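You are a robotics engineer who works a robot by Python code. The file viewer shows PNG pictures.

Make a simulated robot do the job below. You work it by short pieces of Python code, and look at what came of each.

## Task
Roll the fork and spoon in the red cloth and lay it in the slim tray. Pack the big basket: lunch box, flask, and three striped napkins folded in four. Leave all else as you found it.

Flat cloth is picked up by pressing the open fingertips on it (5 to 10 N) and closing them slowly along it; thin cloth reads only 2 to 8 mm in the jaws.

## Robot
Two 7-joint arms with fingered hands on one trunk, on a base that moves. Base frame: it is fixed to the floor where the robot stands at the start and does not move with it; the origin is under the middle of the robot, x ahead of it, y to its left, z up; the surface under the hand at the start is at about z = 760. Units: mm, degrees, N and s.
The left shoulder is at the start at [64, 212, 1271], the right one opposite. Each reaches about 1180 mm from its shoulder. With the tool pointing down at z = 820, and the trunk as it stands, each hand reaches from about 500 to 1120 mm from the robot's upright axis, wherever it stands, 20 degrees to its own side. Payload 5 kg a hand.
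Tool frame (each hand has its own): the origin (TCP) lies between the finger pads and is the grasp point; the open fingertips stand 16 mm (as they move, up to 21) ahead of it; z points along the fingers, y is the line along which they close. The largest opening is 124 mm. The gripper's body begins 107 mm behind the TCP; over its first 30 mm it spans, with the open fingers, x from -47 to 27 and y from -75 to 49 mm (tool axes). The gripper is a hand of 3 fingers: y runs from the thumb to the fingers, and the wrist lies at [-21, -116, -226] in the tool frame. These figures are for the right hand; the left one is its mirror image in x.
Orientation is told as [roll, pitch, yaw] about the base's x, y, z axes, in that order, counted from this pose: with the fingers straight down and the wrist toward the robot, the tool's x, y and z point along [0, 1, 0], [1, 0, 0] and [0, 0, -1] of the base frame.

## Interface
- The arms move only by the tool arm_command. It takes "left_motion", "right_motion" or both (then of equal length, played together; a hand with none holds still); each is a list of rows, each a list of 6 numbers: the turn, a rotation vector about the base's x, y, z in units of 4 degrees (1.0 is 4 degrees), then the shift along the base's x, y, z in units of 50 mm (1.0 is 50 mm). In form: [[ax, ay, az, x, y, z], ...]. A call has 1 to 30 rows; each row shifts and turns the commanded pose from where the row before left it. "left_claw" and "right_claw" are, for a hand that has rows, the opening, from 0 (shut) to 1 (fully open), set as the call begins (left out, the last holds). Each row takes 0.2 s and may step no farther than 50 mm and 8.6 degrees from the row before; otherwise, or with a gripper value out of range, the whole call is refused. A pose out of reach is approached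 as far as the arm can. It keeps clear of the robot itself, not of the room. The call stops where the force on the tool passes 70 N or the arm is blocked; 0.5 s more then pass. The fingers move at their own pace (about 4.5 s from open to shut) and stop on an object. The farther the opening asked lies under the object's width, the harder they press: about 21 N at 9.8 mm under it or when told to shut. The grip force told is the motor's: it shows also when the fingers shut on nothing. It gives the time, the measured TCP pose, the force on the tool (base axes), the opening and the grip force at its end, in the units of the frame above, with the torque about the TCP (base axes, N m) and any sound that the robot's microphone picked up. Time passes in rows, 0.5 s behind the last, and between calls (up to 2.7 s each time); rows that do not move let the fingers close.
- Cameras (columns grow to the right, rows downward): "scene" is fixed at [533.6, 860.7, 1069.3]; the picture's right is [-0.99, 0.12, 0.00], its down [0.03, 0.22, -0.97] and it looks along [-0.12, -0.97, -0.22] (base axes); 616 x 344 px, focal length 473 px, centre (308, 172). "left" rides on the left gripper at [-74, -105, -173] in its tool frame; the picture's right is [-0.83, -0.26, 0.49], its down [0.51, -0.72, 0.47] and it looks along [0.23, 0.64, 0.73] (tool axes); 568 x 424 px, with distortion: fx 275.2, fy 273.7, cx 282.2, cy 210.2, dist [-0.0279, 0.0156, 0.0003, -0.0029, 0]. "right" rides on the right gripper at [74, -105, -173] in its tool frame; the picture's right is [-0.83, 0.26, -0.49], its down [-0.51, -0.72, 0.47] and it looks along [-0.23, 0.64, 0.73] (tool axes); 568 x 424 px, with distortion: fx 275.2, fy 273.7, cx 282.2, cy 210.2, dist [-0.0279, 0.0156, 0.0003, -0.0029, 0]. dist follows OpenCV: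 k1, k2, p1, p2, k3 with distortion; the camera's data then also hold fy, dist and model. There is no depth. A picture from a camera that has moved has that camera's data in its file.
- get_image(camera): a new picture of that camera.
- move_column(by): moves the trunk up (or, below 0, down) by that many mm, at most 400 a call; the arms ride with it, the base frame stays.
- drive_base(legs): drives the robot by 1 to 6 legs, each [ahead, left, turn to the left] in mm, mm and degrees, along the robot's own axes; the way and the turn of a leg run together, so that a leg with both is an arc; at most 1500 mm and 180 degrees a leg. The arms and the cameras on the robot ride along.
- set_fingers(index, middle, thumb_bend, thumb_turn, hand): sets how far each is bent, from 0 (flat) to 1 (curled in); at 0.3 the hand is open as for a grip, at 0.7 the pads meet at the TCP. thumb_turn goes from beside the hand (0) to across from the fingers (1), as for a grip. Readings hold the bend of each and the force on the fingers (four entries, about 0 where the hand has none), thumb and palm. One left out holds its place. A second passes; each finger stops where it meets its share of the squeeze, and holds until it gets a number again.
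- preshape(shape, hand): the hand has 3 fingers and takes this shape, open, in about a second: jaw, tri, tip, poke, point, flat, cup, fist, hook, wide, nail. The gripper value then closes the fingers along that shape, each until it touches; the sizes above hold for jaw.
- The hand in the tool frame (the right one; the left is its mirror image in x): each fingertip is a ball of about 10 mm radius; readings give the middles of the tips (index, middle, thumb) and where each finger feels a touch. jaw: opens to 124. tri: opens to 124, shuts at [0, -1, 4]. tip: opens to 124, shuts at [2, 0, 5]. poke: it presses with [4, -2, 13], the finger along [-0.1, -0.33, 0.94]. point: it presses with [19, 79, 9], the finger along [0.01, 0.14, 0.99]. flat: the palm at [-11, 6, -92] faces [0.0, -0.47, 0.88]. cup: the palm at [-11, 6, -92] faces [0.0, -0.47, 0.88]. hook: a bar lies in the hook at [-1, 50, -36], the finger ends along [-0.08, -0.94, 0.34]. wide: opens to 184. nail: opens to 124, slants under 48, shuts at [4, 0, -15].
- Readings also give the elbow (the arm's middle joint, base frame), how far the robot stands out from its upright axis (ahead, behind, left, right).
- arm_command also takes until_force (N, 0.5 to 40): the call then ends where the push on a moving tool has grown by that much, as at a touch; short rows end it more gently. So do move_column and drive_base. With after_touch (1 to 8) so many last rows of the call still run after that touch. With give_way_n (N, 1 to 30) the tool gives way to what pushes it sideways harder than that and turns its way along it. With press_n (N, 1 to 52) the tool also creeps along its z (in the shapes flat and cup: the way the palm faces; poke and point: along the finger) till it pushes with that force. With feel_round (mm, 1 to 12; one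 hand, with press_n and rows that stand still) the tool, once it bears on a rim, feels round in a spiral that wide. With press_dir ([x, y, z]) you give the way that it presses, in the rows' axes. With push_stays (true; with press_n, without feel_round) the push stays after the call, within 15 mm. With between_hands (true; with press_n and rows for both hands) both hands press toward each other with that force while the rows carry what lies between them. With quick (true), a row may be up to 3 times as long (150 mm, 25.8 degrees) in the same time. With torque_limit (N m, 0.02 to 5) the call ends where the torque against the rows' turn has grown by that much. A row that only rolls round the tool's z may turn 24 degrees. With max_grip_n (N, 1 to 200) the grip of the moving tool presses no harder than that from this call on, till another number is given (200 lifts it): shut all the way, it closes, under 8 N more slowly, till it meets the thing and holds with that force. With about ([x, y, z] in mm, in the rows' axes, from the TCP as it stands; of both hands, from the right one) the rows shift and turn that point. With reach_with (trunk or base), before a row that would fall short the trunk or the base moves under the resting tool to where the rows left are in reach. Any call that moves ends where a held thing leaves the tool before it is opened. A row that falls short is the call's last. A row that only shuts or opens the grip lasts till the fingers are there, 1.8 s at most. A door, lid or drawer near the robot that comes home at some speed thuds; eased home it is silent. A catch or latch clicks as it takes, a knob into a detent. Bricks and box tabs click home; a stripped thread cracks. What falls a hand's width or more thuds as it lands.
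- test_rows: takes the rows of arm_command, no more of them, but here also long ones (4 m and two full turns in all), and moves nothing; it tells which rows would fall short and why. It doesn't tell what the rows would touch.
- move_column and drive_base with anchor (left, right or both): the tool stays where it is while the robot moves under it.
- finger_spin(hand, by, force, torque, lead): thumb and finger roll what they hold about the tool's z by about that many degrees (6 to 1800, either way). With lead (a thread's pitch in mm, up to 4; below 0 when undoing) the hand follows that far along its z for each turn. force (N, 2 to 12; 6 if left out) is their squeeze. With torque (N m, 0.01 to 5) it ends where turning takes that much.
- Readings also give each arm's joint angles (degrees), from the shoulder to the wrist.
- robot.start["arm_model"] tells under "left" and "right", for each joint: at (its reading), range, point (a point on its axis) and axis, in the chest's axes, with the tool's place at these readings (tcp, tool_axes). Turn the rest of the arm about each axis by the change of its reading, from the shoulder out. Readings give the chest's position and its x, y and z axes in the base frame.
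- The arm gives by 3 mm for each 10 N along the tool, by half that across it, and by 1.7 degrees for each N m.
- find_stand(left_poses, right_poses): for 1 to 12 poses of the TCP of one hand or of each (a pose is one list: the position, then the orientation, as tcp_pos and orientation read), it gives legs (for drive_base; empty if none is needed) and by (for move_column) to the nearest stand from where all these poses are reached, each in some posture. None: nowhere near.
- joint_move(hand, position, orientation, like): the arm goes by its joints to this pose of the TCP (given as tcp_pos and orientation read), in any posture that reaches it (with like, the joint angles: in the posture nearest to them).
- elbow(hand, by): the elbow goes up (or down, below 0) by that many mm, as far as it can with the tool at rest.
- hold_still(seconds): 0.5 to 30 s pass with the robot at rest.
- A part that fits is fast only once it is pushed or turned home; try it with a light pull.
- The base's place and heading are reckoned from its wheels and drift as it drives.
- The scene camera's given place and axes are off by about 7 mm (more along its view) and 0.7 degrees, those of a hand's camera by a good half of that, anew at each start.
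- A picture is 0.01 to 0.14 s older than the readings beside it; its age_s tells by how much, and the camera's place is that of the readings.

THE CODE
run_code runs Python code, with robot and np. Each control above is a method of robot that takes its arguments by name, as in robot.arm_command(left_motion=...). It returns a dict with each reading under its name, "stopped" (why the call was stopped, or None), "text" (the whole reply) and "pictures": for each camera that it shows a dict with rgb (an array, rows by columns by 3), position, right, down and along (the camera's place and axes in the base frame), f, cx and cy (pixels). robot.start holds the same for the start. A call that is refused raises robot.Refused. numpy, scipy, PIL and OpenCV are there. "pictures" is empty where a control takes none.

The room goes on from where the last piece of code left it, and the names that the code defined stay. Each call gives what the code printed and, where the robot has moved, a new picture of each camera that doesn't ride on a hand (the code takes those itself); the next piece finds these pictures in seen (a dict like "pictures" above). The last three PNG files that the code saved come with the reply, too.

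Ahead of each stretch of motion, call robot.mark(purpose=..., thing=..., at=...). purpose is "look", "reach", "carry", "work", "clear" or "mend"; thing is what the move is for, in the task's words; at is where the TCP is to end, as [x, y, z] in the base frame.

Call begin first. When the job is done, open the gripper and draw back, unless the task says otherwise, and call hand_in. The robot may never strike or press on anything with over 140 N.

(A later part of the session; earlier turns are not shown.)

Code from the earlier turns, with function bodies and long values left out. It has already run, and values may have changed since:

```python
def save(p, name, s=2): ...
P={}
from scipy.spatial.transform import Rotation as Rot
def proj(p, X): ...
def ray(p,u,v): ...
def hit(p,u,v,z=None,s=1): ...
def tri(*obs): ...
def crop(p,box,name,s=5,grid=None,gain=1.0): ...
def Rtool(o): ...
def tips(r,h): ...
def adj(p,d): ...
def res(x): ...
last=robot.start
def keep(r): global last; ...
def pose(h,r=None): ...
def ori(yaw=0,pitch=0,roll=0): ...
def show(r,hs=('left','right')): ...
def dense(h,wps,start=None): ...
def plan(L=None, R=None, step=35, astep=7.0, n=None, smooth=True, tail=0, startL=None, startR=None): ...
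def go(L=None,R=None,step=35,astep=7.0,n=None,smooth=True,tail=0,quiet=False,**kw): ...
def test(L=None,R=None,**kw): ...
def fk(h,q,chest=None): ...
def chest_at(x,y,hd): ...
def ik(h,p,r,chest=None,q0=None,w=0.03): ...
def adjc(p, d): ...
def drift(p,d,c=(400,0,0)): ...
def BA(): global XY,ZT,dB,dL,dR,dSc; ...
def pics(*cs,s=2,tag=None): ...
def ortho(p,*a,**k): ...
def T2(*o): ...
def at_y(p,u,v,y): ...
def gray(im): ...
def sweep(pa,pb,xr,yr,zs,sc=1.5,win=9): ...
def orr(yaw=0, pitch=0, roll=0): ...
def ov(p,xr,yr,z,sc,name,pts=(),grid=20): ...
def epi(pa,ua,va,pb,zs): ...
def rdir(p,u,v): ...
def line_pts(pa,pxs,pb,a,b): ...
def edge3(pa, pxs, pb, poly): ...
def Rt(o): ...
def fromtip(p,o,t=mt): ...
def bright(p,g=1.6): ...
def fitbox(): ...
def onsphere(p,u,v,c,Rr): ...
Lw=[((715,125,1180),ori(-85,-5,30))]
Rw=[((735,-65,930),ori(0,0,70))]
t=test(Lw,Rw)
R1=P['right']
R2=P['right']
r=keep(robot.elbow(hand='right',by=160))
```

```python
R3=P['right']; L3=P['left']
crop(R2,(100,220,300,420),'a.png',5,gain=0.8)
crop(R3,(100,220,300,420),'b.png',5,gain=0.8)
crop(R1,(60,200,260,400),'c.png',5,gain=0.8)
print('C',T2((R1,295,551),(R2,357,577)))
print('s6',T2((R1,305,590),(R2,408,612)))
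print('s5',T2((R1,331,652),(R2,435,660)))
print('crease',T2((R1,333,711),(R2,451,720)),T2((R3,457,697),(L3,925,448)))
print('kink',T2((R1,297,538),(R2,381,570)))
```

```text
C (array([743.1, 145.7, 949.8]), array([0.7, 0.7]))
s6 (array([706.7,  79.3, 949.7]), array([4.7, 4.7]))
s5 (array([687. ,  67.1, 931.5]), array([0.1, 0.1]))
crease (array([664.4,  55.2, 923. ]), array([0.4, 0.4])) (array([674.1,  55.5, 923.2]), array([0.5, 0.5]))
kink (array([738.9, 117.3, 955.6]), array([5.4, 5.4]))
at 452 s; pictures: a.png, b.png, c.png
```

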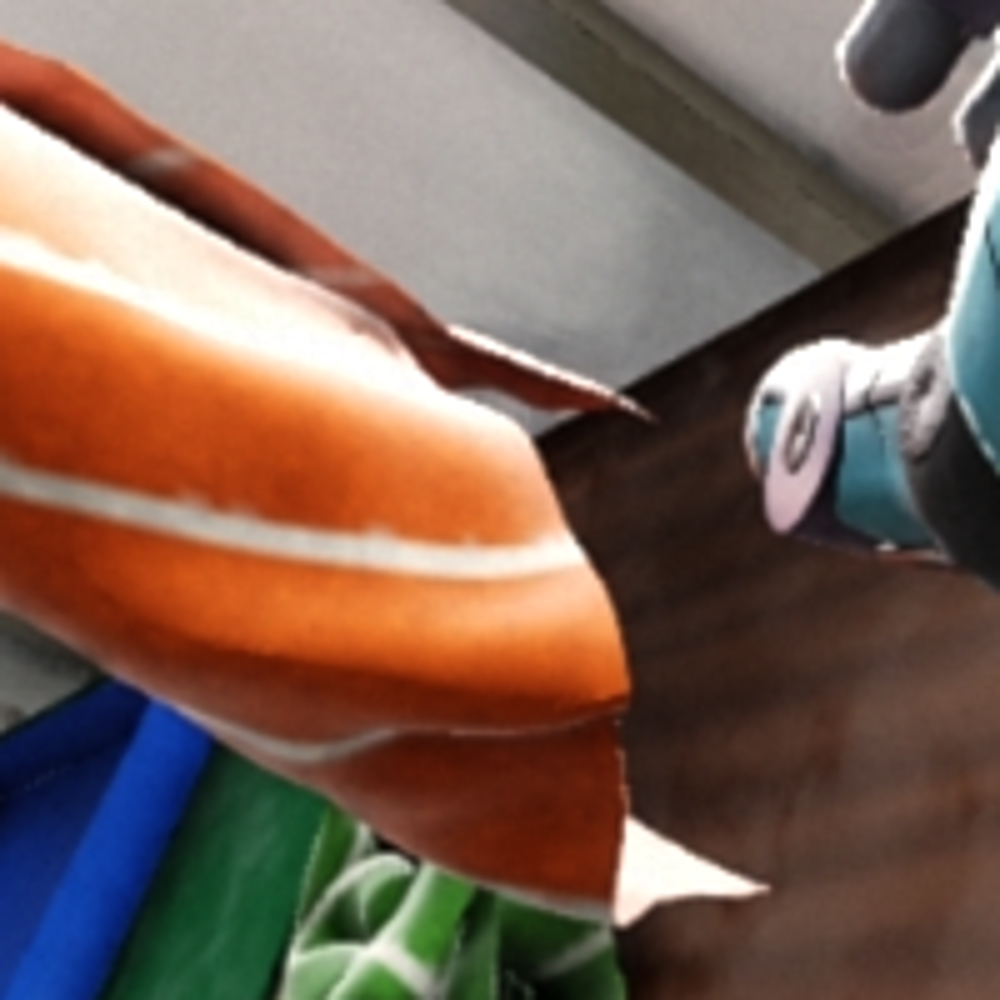

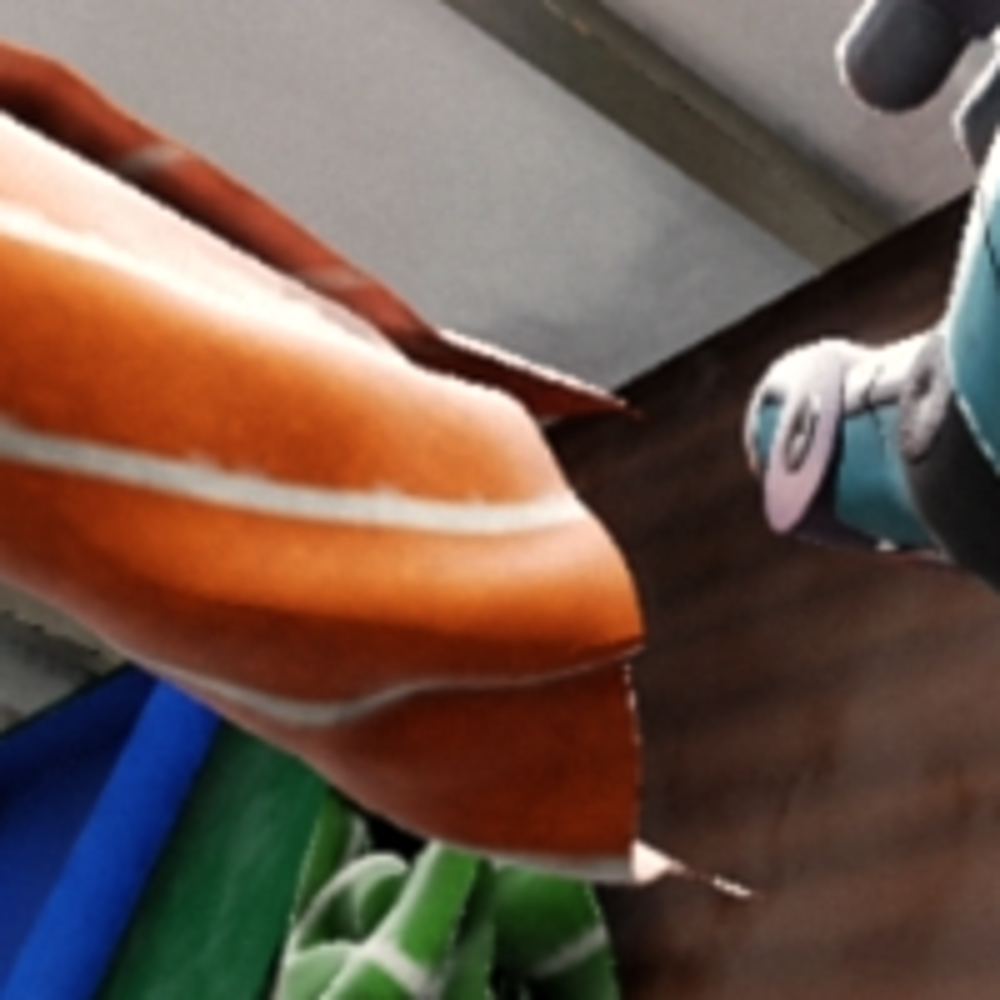

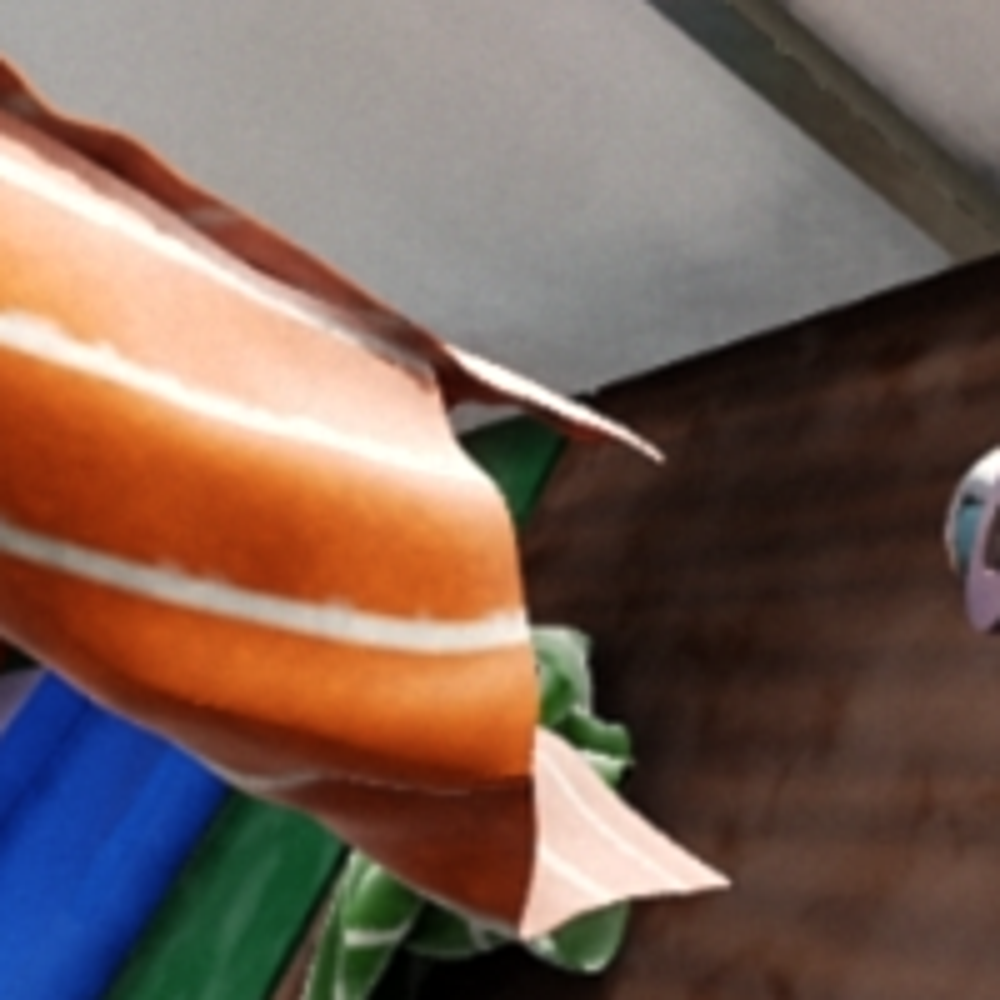

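```python
Lw=[((715,125,1186),ori(-105,-5,30))]
Rw=[((738,50,921),ori(-10,0,82))]
t=test(Lw,Rw)
if t['text'].startswith('every'):
    r=go(L=Lw,R=Rw,n=7,tail=5)
    pics('right','left',s=2); R4=P['right']
    crop(P['right'],(150,200,350,400),'scene.png',5,gain=0.9)
```

```text
3 rows: every row is in reach
left fingertips at the last pose, as now bent (base frame): [[713.0, 123.0, 1181.0], [730.0, 119.0, 1190.0], [722.0, 136.0, 1183.0]]
right fingertips at the last pose, as now bent (base frame): [[768.0, 51.0, 929.0], [767.0, 47.0, 904.0], [706.0, 58.0, 920.0]]
t 457.5 stopped: None base [-66.3, -108.0, 4.1]
  left [714.6, 125.5, 1186.2] [29.9, -5.3, -105.1] F [0.4, 0.1, -1.0] w 0.0 grip 21.2 ff [0.0, 0.0, 0.1, 0.0, 0.0, 0.0] 
     q [115.4, 51.6, -78.4, 88.2, 125.0, -64.7, -85.8] elb [275.1, 480.0, 1285.2]
  right [737.2, 49.9, 920.8] [81.7, 0.1, -9.7] F [0.6, 0.1, 0.0] w 41.9 grip 0.1 ff [0.0, 0.0, 0.0, 0.0, 0.1, 0.0] 
     q [64.6, 29.7, -61.6, 92.6, -13.3, -14.8, 147.5] elb [317.1, -505.0, 953.7]
at 458 s; pictures: scene, right.png, left.png, scene.png
```

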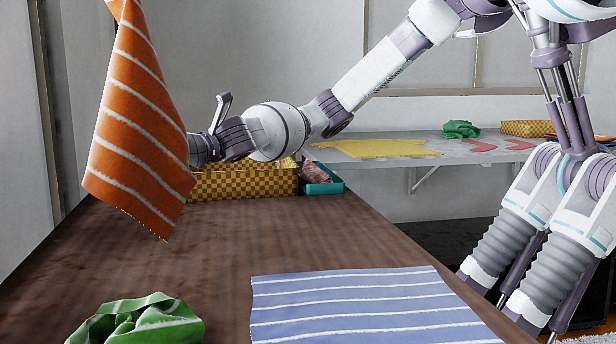

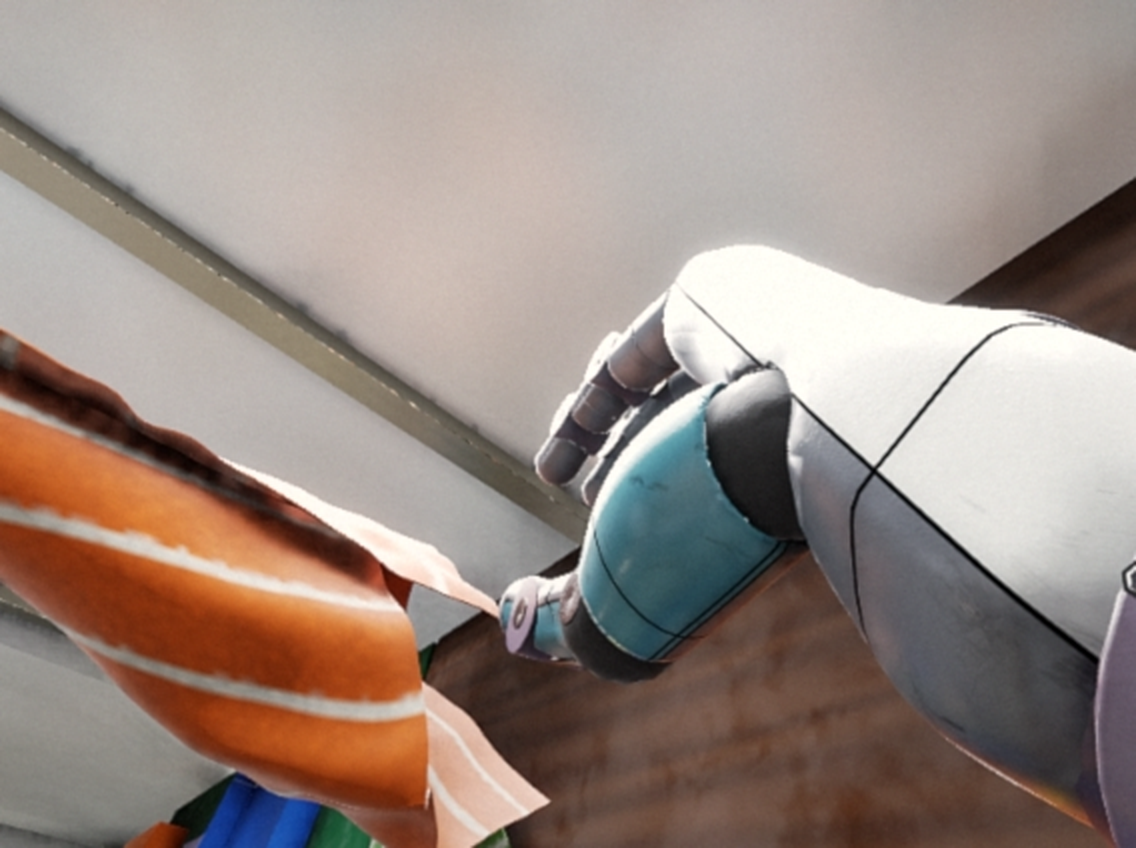

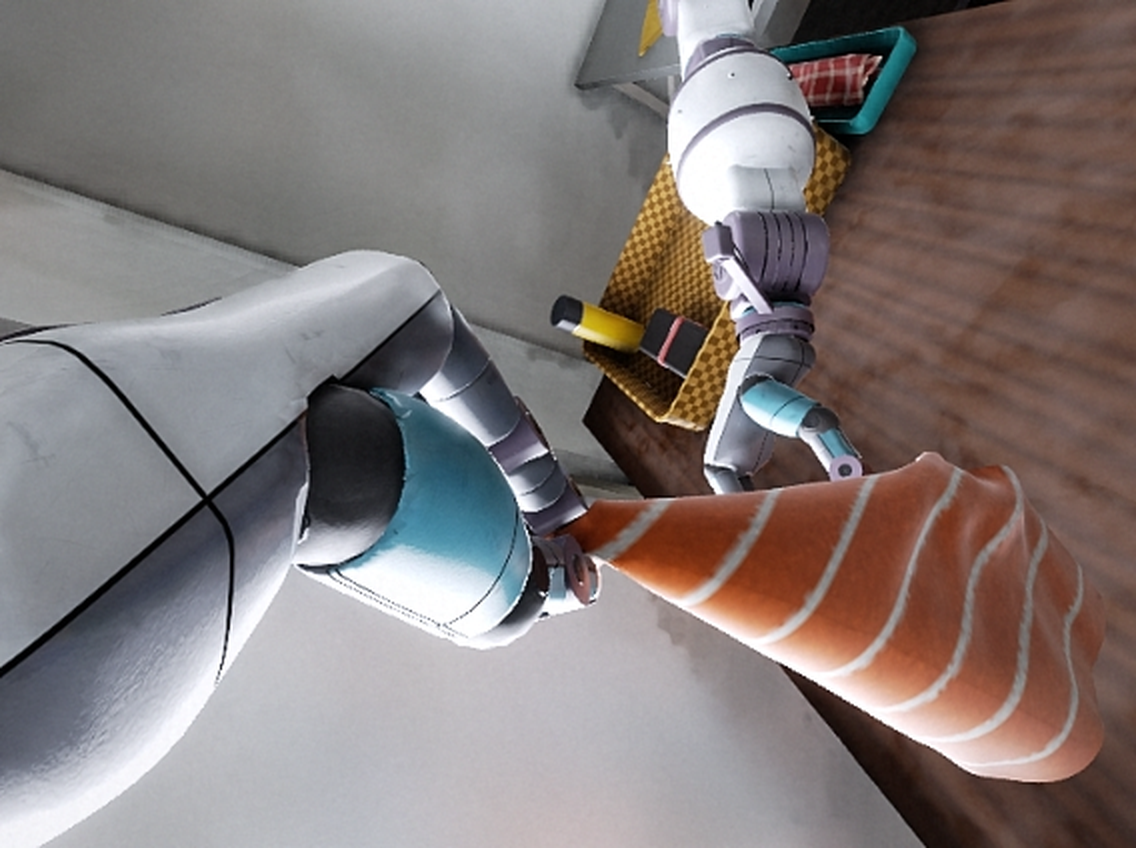

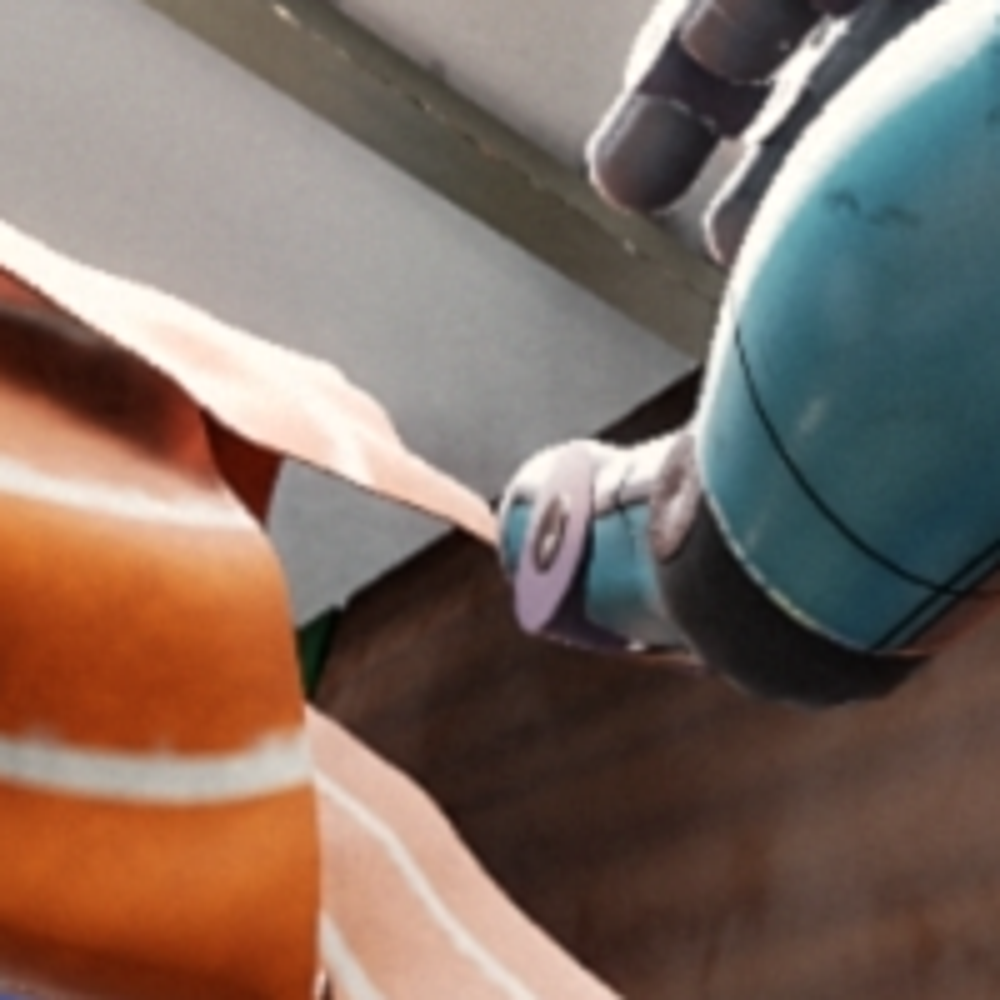

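```python
def moved(p,c0,c1,dyaw):
    M=Rot.from_euler('z',dyaw,degrees=True).as_matrix(); q=dict(p)
    q['position']=M@(np.array(p['position'])-c0)+c1
    for k in ('right','down','along'): q[k]=M@np.array(p[k])
    return q
c0=np.array([715.5,125,1179.8]); c1=np.array([714.6,125.5,1186.2])
R3m=moved(R3,c0,c1,-19.9); R1m=moved(R1,c0,c1,-19.9)
print('A',T2((R3m,456,606),(R4,508,624)),T2((R1m,385,583),(R4,508,624)))
print('B',T2((R3m,500,797),(R4,550,801)))
E=edge3(R4,[(490,612),(447,591),(400,572),(370,548),(320,520)],R3m,[(456,606),(415,592),(375,574),(335,548),(265,500),(180,440)]); print(E.round(1))
```

```text
A (array([714. ,  88.7, 918. ]), array([4.4, 4.4])) (array([683.4,  38.4, 944. ]), array([2.4, 2.4]))
B (array([683.4, 157.3, 828. ]), array([0.4, 0.4]))
[[7.151e+02 9.010e+01 9.219e+02 2.000e-01]
 [7.185e+02 9.790e+01 9.388e+02 0.000e+00]
 [7.164e+02 9.930e+01 9.590e+02 2.000e-01]
 [7.223e+02 1.047e+02 9.726e+02 1.000e-01]
 [7.206e+02 1.022e+02 9.943e+02 2.000e-01]]
at 458 s; pictures: none, as the robot has not moved
```

```python
r=go(L=[((714.6,125.5,1231),ori(-105,-5,30))],n=4,tail=2)
pics('right',s=2); R5=P['right']
crop(R5,(100,180,300,380),'a.png',5,gain=0.9)
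```

```text
t 462.1 stopped: None base [-66.3, -108.0, 4.1]
  left [714.8, 125.9, 1230.2] [29.9, -4.8, -105.0] F [0.3, 0.1, -1.1] w 0.0 grip 20.7 ff [0.0, 0.1, 0.0, 0.1, 0.0, 0.0] 
     q [118.5, 50.6, -77.7, 86.7, 125.3, -67.6, -83.9] elb [280.1, 474.9, 1305.0]
at 462 s; pictures: scene, right.png, a.png
```

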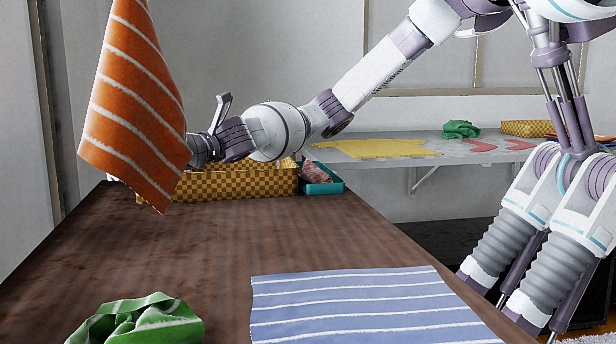

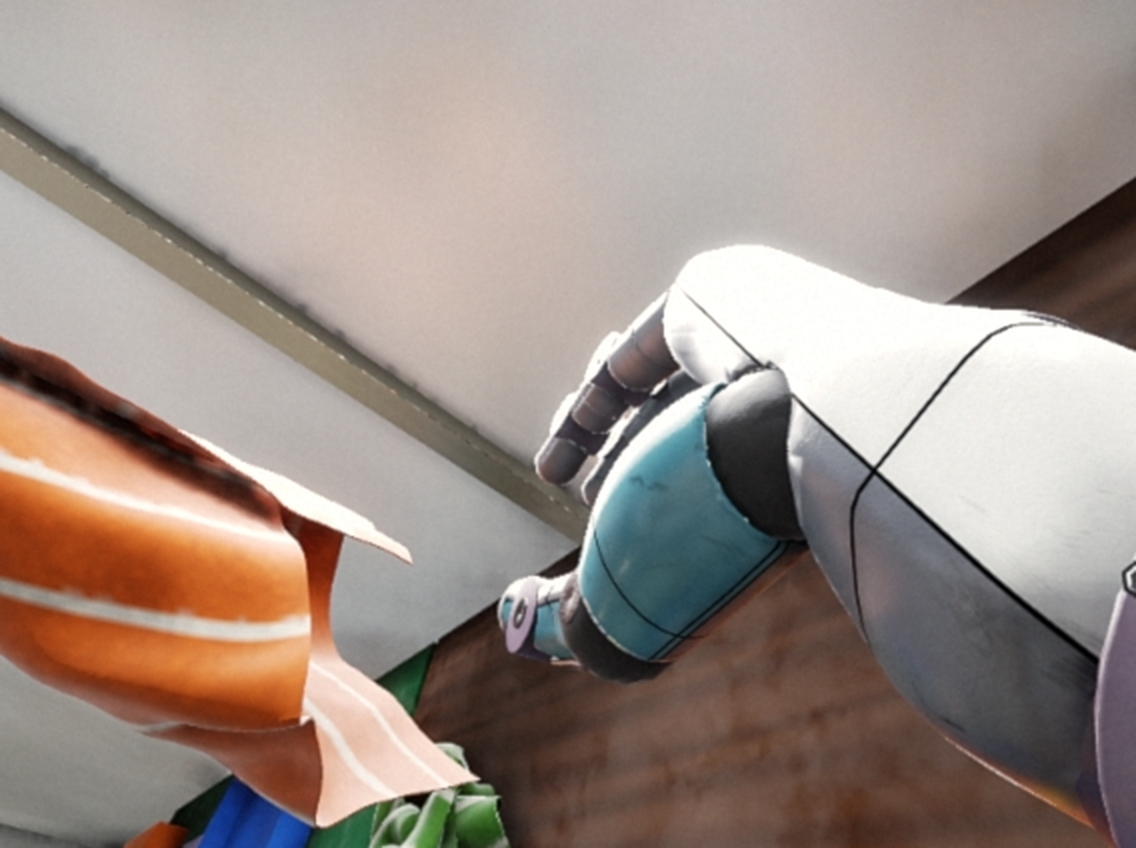

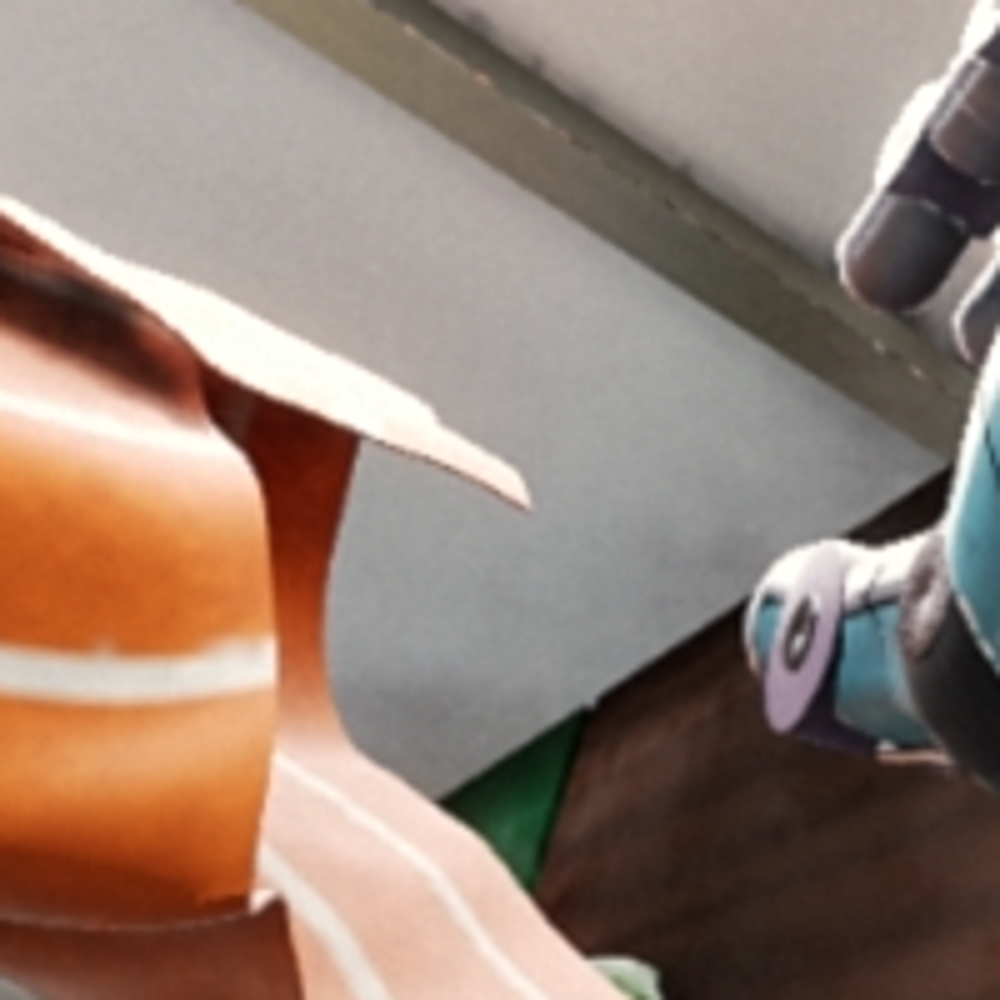

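```python
pics('scene',s=0); S_=P['scene']
crop(S_,(70,130,200,220),'a.png',9,grid=10,gain=1.2)
R4m=moved(R4,c1,np.array([714.8,125.9,1230.2]),0)
print('A',T2((R4m,506,622),(R5,412,563)))
print('B',T2((R4m,550,801),(R5,480,779)),T2((R5,480,779),(S_,2*162.5,2*214.5)))
print('bump',T2((R4m,433,545),(R5,373,523)))
for z in (940,950,960,970): X=hit(R5,412,563,z,2); print(X.round(),np.round(proj(S_,X)))
```

```text
A (array([712.1,  84. , 960.8]), array([0.9, 0.9]))
B (array([688.9, 180.7, 854.5]), array([1.6, 1.6])) (array([681.6, 162.3, 865.3]), array([0.2, 0.2]))
bump (array([818.6, 232.3, 951.2]), array([3.7, 3.7]))
[754. 152. 940.] [109. 165.]
[734. 119. 950.] [128. 154.]
[714.  86. 960.] [146. 144.]
[695.  53. 970.] [162. 135.]
at 465 s; pictures: a.png
```

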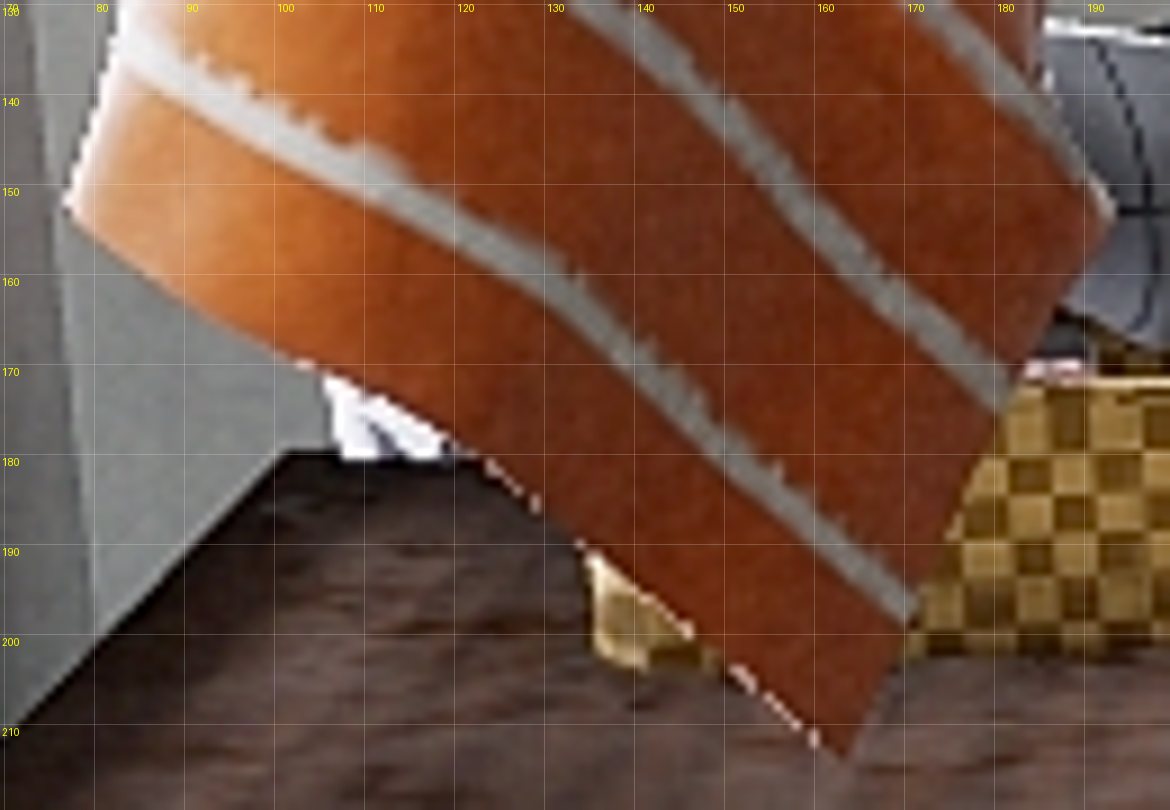

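```python
r=go(R=[((722,56,970),ori(-12,0,80)),((728,100,978),ori(-12,0,80))],step=[16,13],tail=1)
pics('right','left',s=2); R6=P['right']
crop(R6,(170,180,370,380),'scene.png',5,gain=0.9)
```

```text
t 469.5 stopped: None base [-66.3, -108.1, 4.1]
  right [728.9, 99.4, 978.1] [80.2, -0.1, -12.2] F [0.9, 0.3, 0.4] w 41.9 grip 0.0 ff [0.0, 0.0, 0.1, 0.0, 0.0, 0.0] 
     q [70.4, 27.1, -65.5, 97.5, -9.3, -27.2, 146.0] elb [351.0, -482.9, 977.0]
at 470 s; pictures: scene, right.png, left.png, scene.png
```

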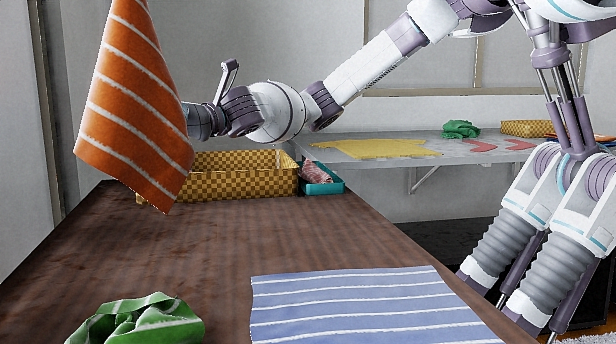

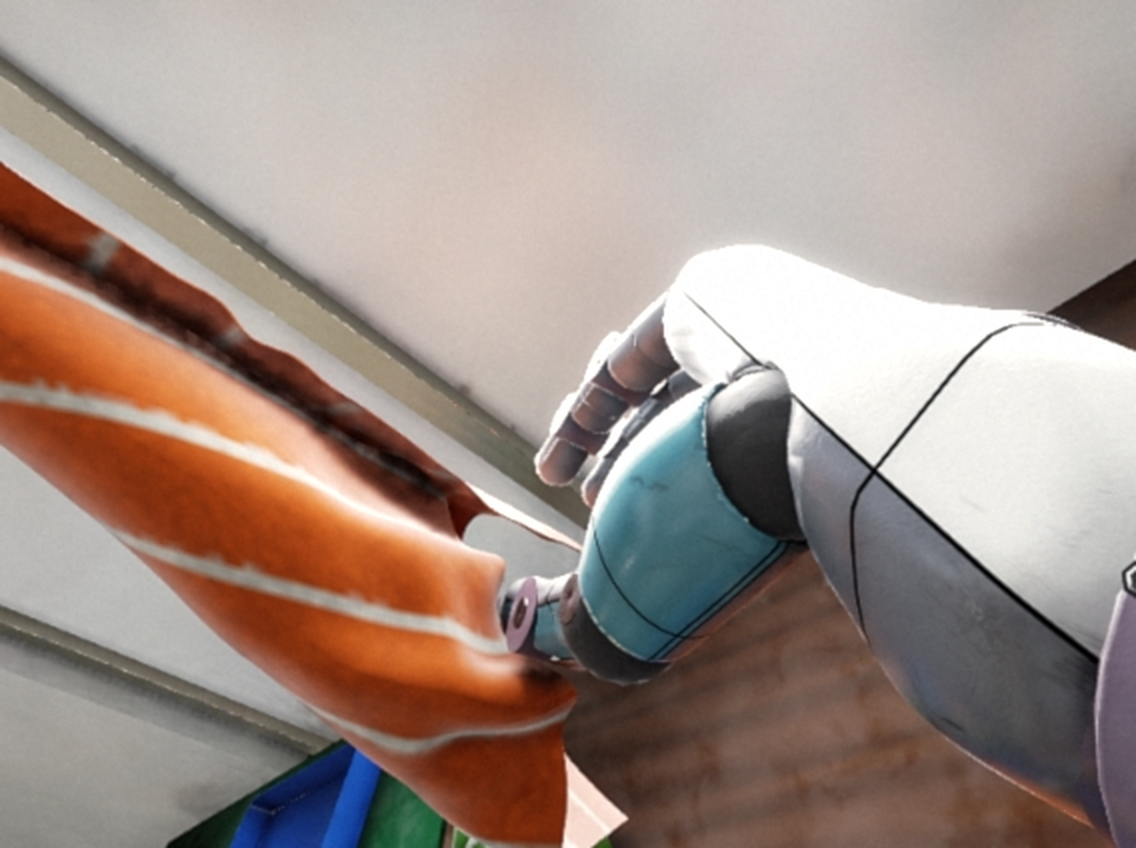

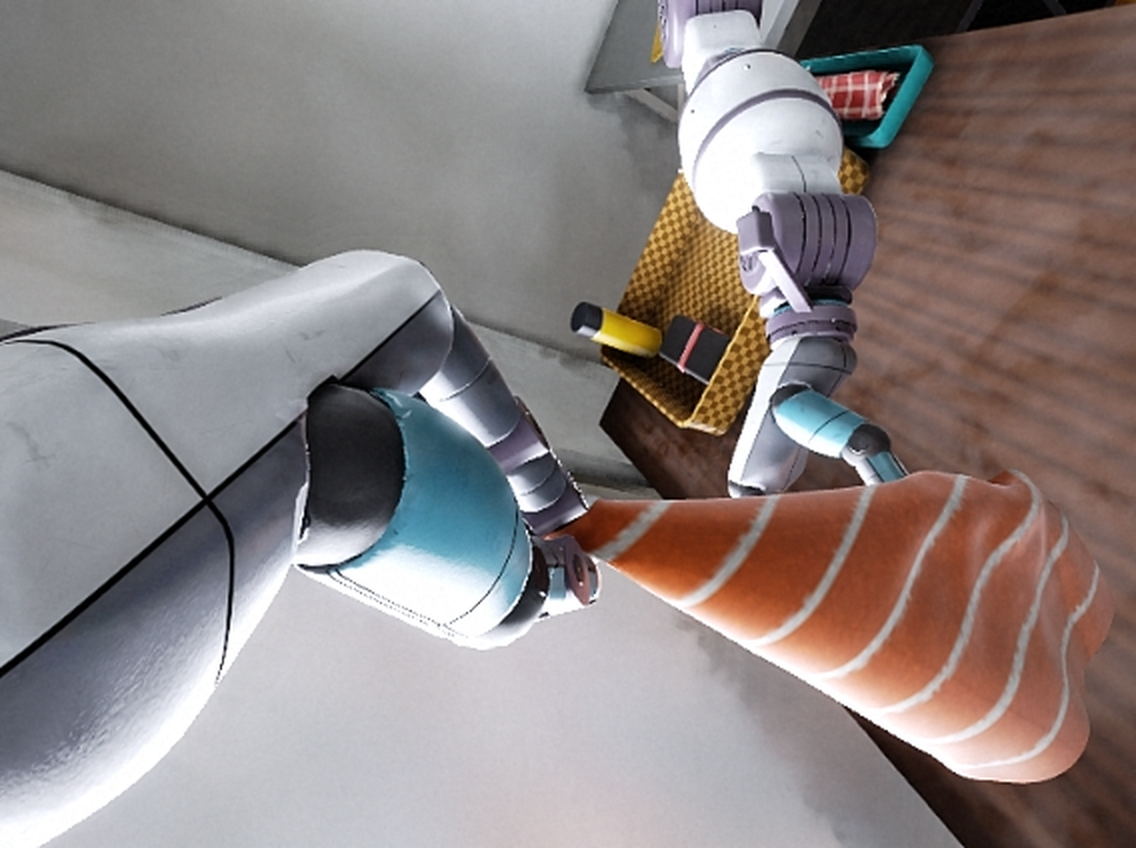

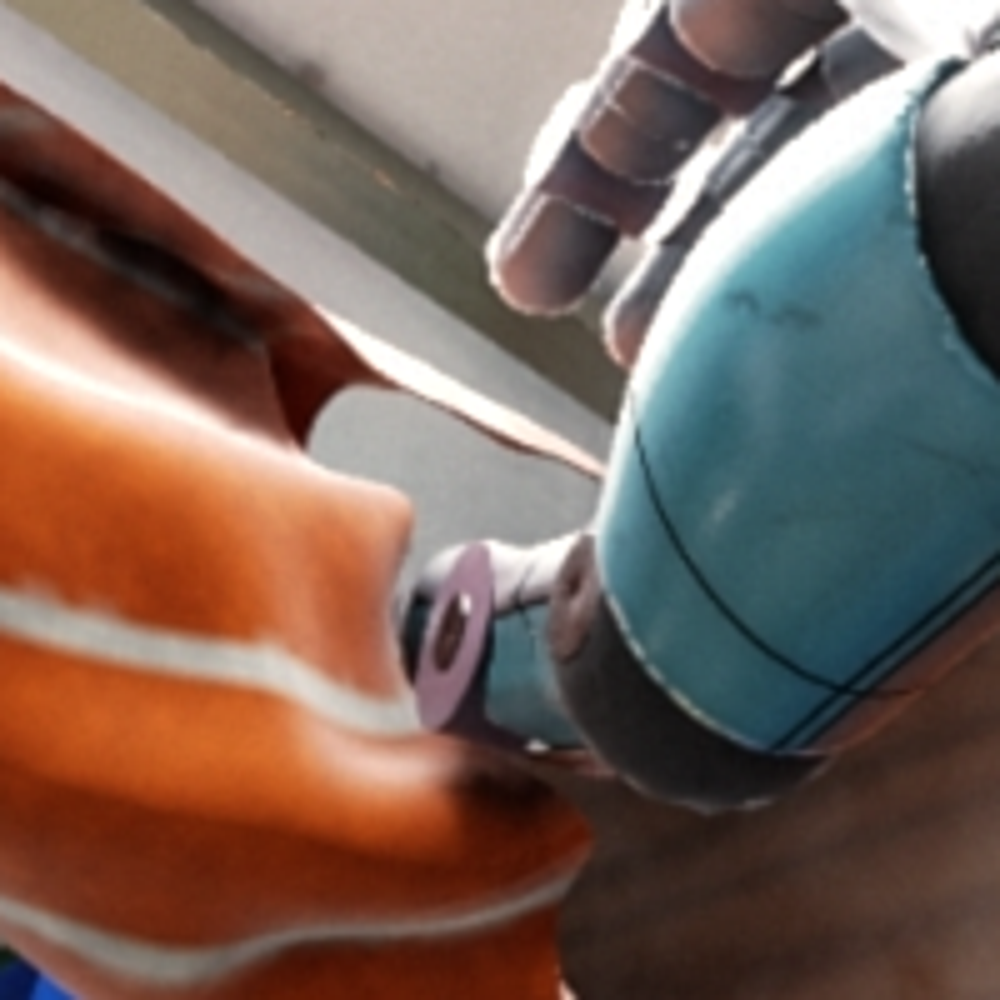

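```python
crop(R6,(30,100,300,300),'a.png',4,gain=1.5)
def onplane(p,u,v,y): 
    o,d=ray(p,u/2,v/2); return o+d*(y-o[1])/d[1]
for y in (90,100,110,120,130):
    X=np.array([onplane(R6,u,v,y) for u,v in [(105,236),(236,331),(345,402),(433,465),(520,524),(578,549)]])
    print(y,X.round().tolist(),np.linalg.norm(np.diff(X,axis=0),axis=1).round())
print(tips(last,'right').round())
```

```text
90 [[711.0, 90.0, 1140.0], [709.0, 90.0, 1104.0], [710.0, 90.0, 1071.0], [709.0, 90.0, 1039.0], [709.0, 90.0, 1004.0], [715.0, 90.0, 978.0]] [36. 33. 32. 35. 26.]
100 [[721.0, 100.0, 1145.0], [719.0, 100.0, 1106.0], [720.0, 100.0, 1070.0], [719.0, 100.0, 1036.0], [718.0, 100.0, 998.0], [724.0, 100.0, 970.0]] [39. 36. 34. 38. 28.]
110 [[730.0, 110.0, 1150.0], [728.0, 110.0, 1108.0], [729.0, 110.0, 1070.0], [728.0, 110.0, 1033.0], [728.0, 110.0, 992.0], [734.0, 110.0, 962.0]] [42. 39. 37. 41. 30.]
120 [[740.0, 120.0, 1155.0], [738.0, 120.0, 1111.0], [739.0, 120.0, 1069.0], [737.0, 120.0, 1030.0], [737.0, 120.0, 986.0], [744.0, 120.0, 955.0]] [45. 41. 39. 44. 32.]
130 [[750.0, 130.0, 1160.0], [747.0, 130.0, 1113.0], [748.0, 130.0, 1069.0], [747.0, 130.0, 1027.0], [747.0, 130.0, 980.0], [754.0, 130.0, 947.0]] [48. 44. 42. 47. 35.]
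[[760. 100. 987.]
 [759.  95. 962.]
 [698. 109. 978.]]
at 470 s; pictures: a.png
```

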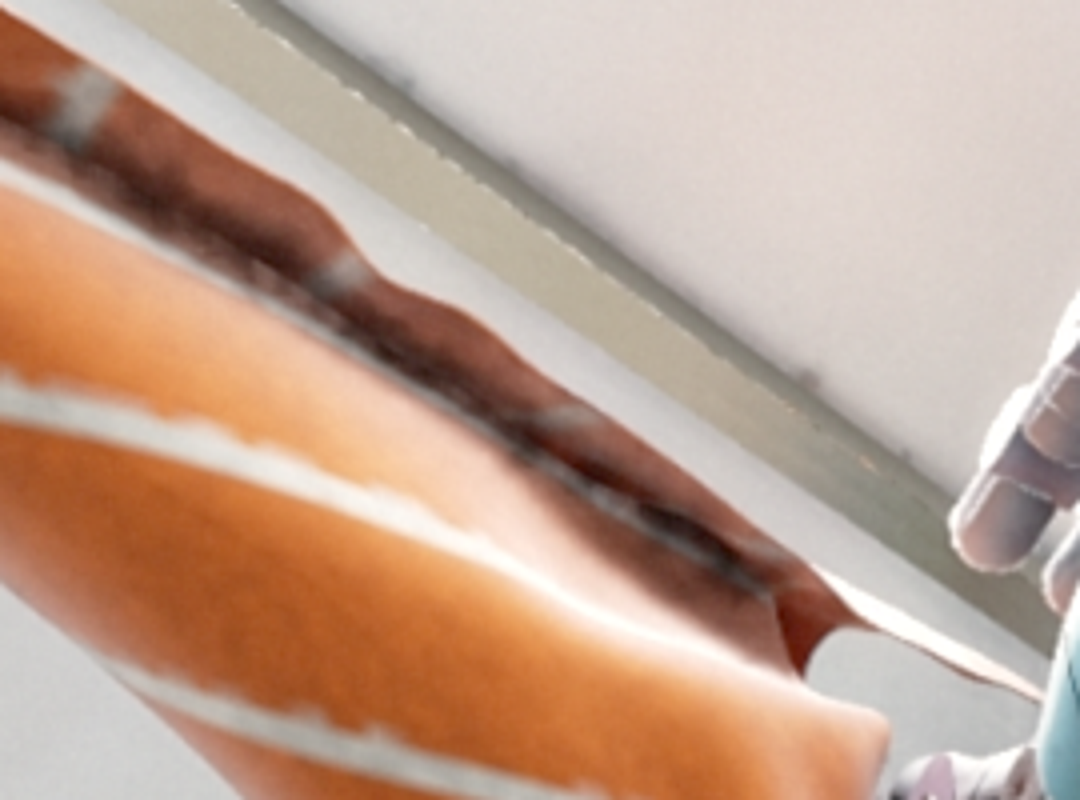

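```python
r=go(R=[((740,122,976),ori(-12,0,80))],n=3,tail=6,right_claw=0)
pics('right','left',s=2); R7=P['right']
crop(R7,(170,180,370,380),'scene.png',5,gain=0.9)
```

```text
t 475.0 stopped: None base [-66.3, -108.0, 4.1]
  right [739.1, 122.2, 975.7] [79.7, -0.1, -12.1] F [0.8, 0.4, 0.2] w 0.0 grip 10.9 ff [0.0, 0.1, 0.1, 0.0, 0.0, 0.1] 
     q [71.4, 24.3, -65.9, 94.4, -8.7, -27.1, 144.8] elb [361.0, -459.9, 977.0]
at 476 s; pictures: scene, right.png, left.png, scene.png
```

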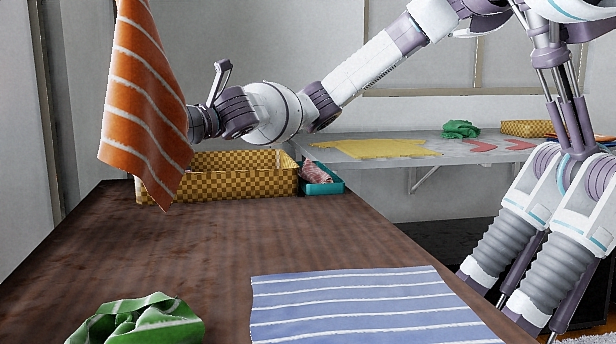

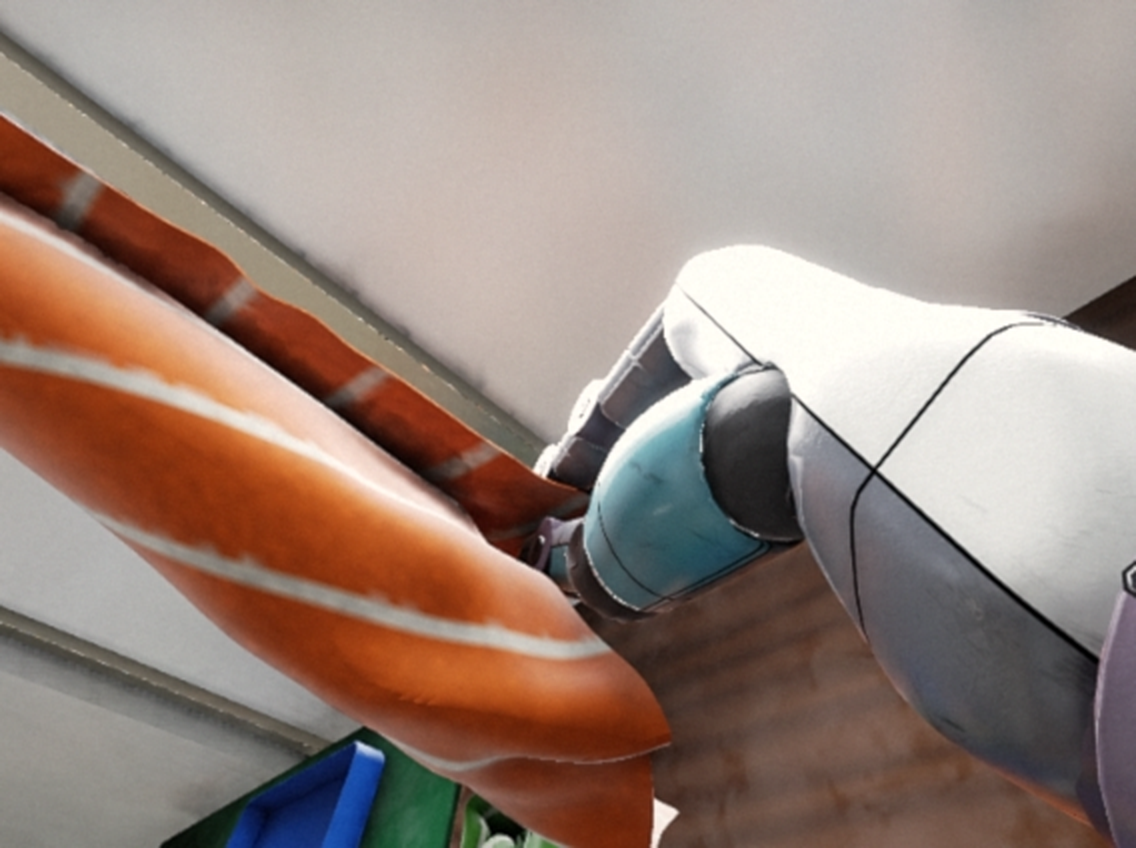

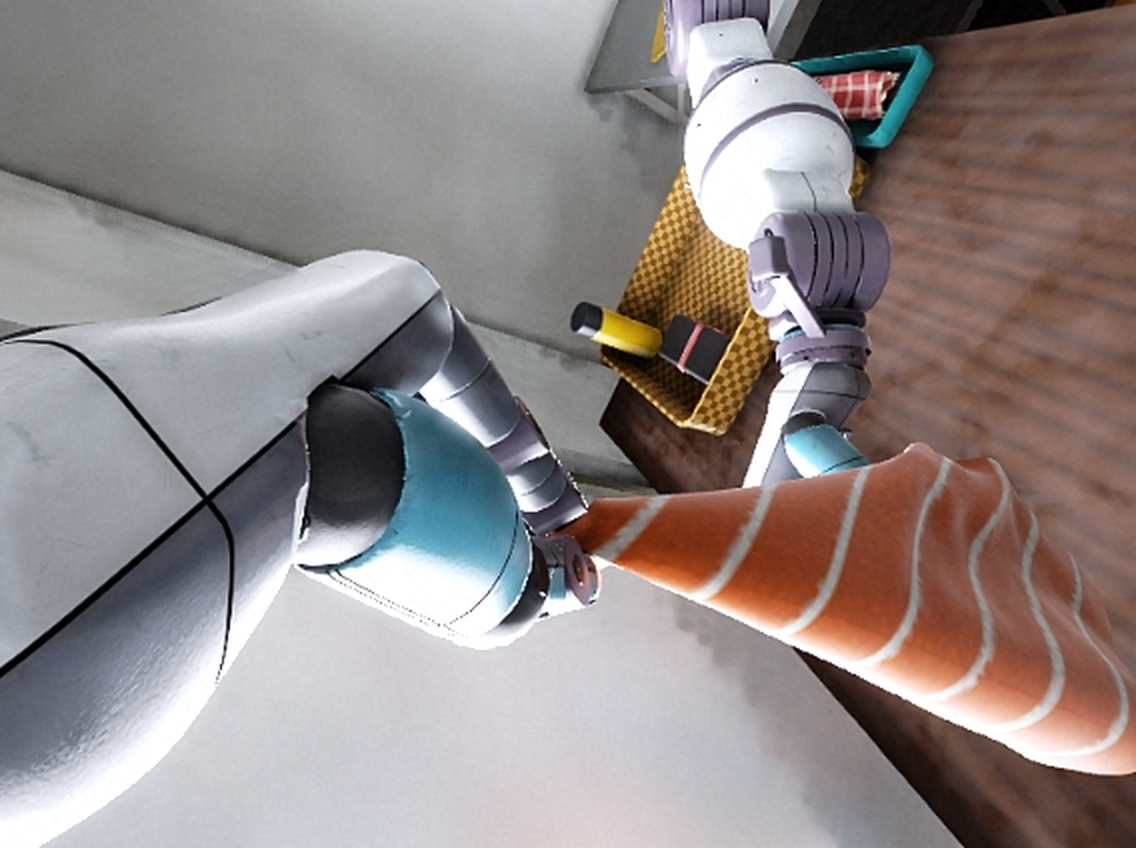

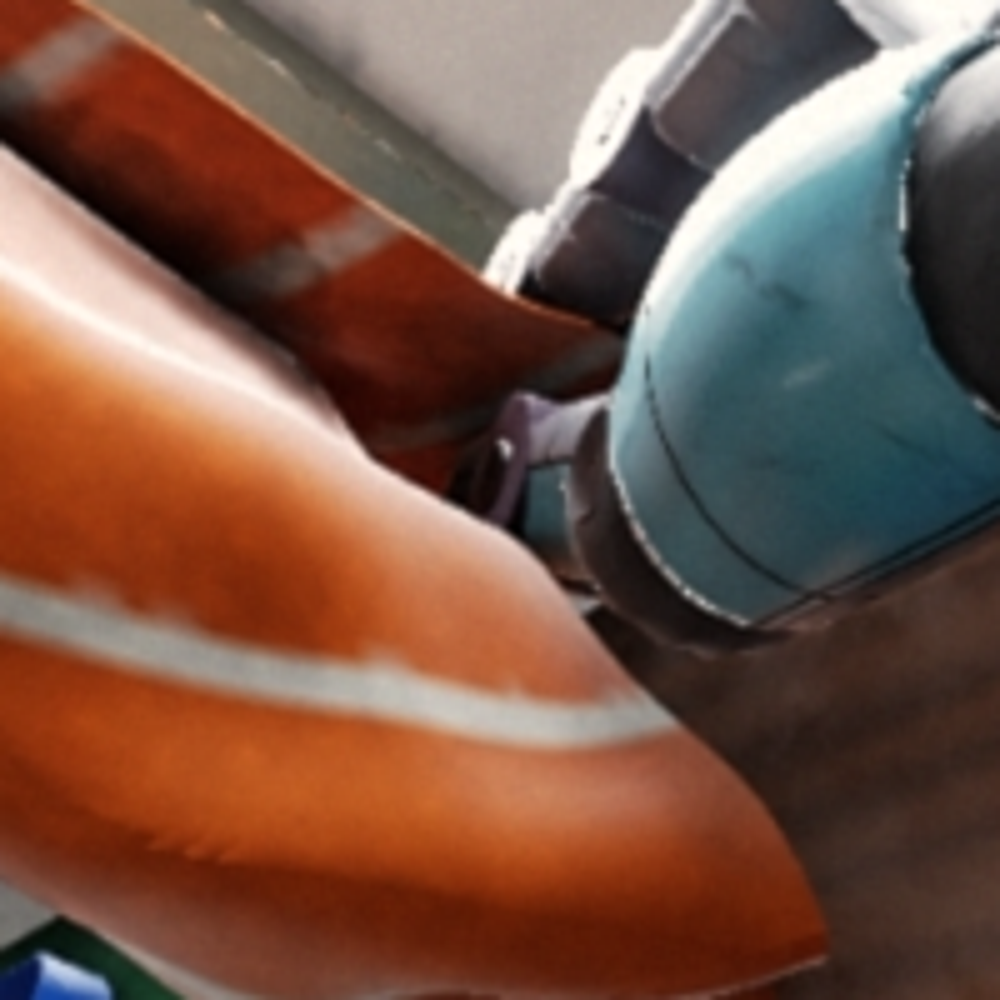

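```python
robot.mark(purpose='work',thing='orange striped napkin: spread it between the hands',at=[745,28,1075])
Lw=[((718,135,1205),ori(-98,-4,31))]
Rw=[((742,50,985),ori(-8,0,66))]
r=go(L=Lw,R=Rw,step=15)
pics('right','left',s=2)
```

```text
t 477.0 stopped: None base [-66.3, -108.0, 4.1]
  left [718.2, 134.0, 1205.1] [31.1, -4.2, -97.8] F [0.4, 0.3, -0.6] w 0.0 grip 20.6 ff [0.0, 0.1, 0.1, 0.0, 0.0, 0.1] 
     q [117.6, 53.3, -79.2, 91.3, 119.7, -60.4, -77.4] elb [264.2, 488.0, 1296.0]
  right [742.2, 49.3, 985.6] [66.4, 0.1, -8.0] F [-0.3, -0.1, 0.0] w 0.0 grip 20.7 ff [0.0, 0.1, 0.0, 0.0, 0.0, 0.0] 
     q [88.3, 35.8, -81.7, 99.7, 12.1, -28.7, 136.3] elb [398.0, -541.1, 1097.0]
at 477 s; pictures: scene, right.png, left.png
```

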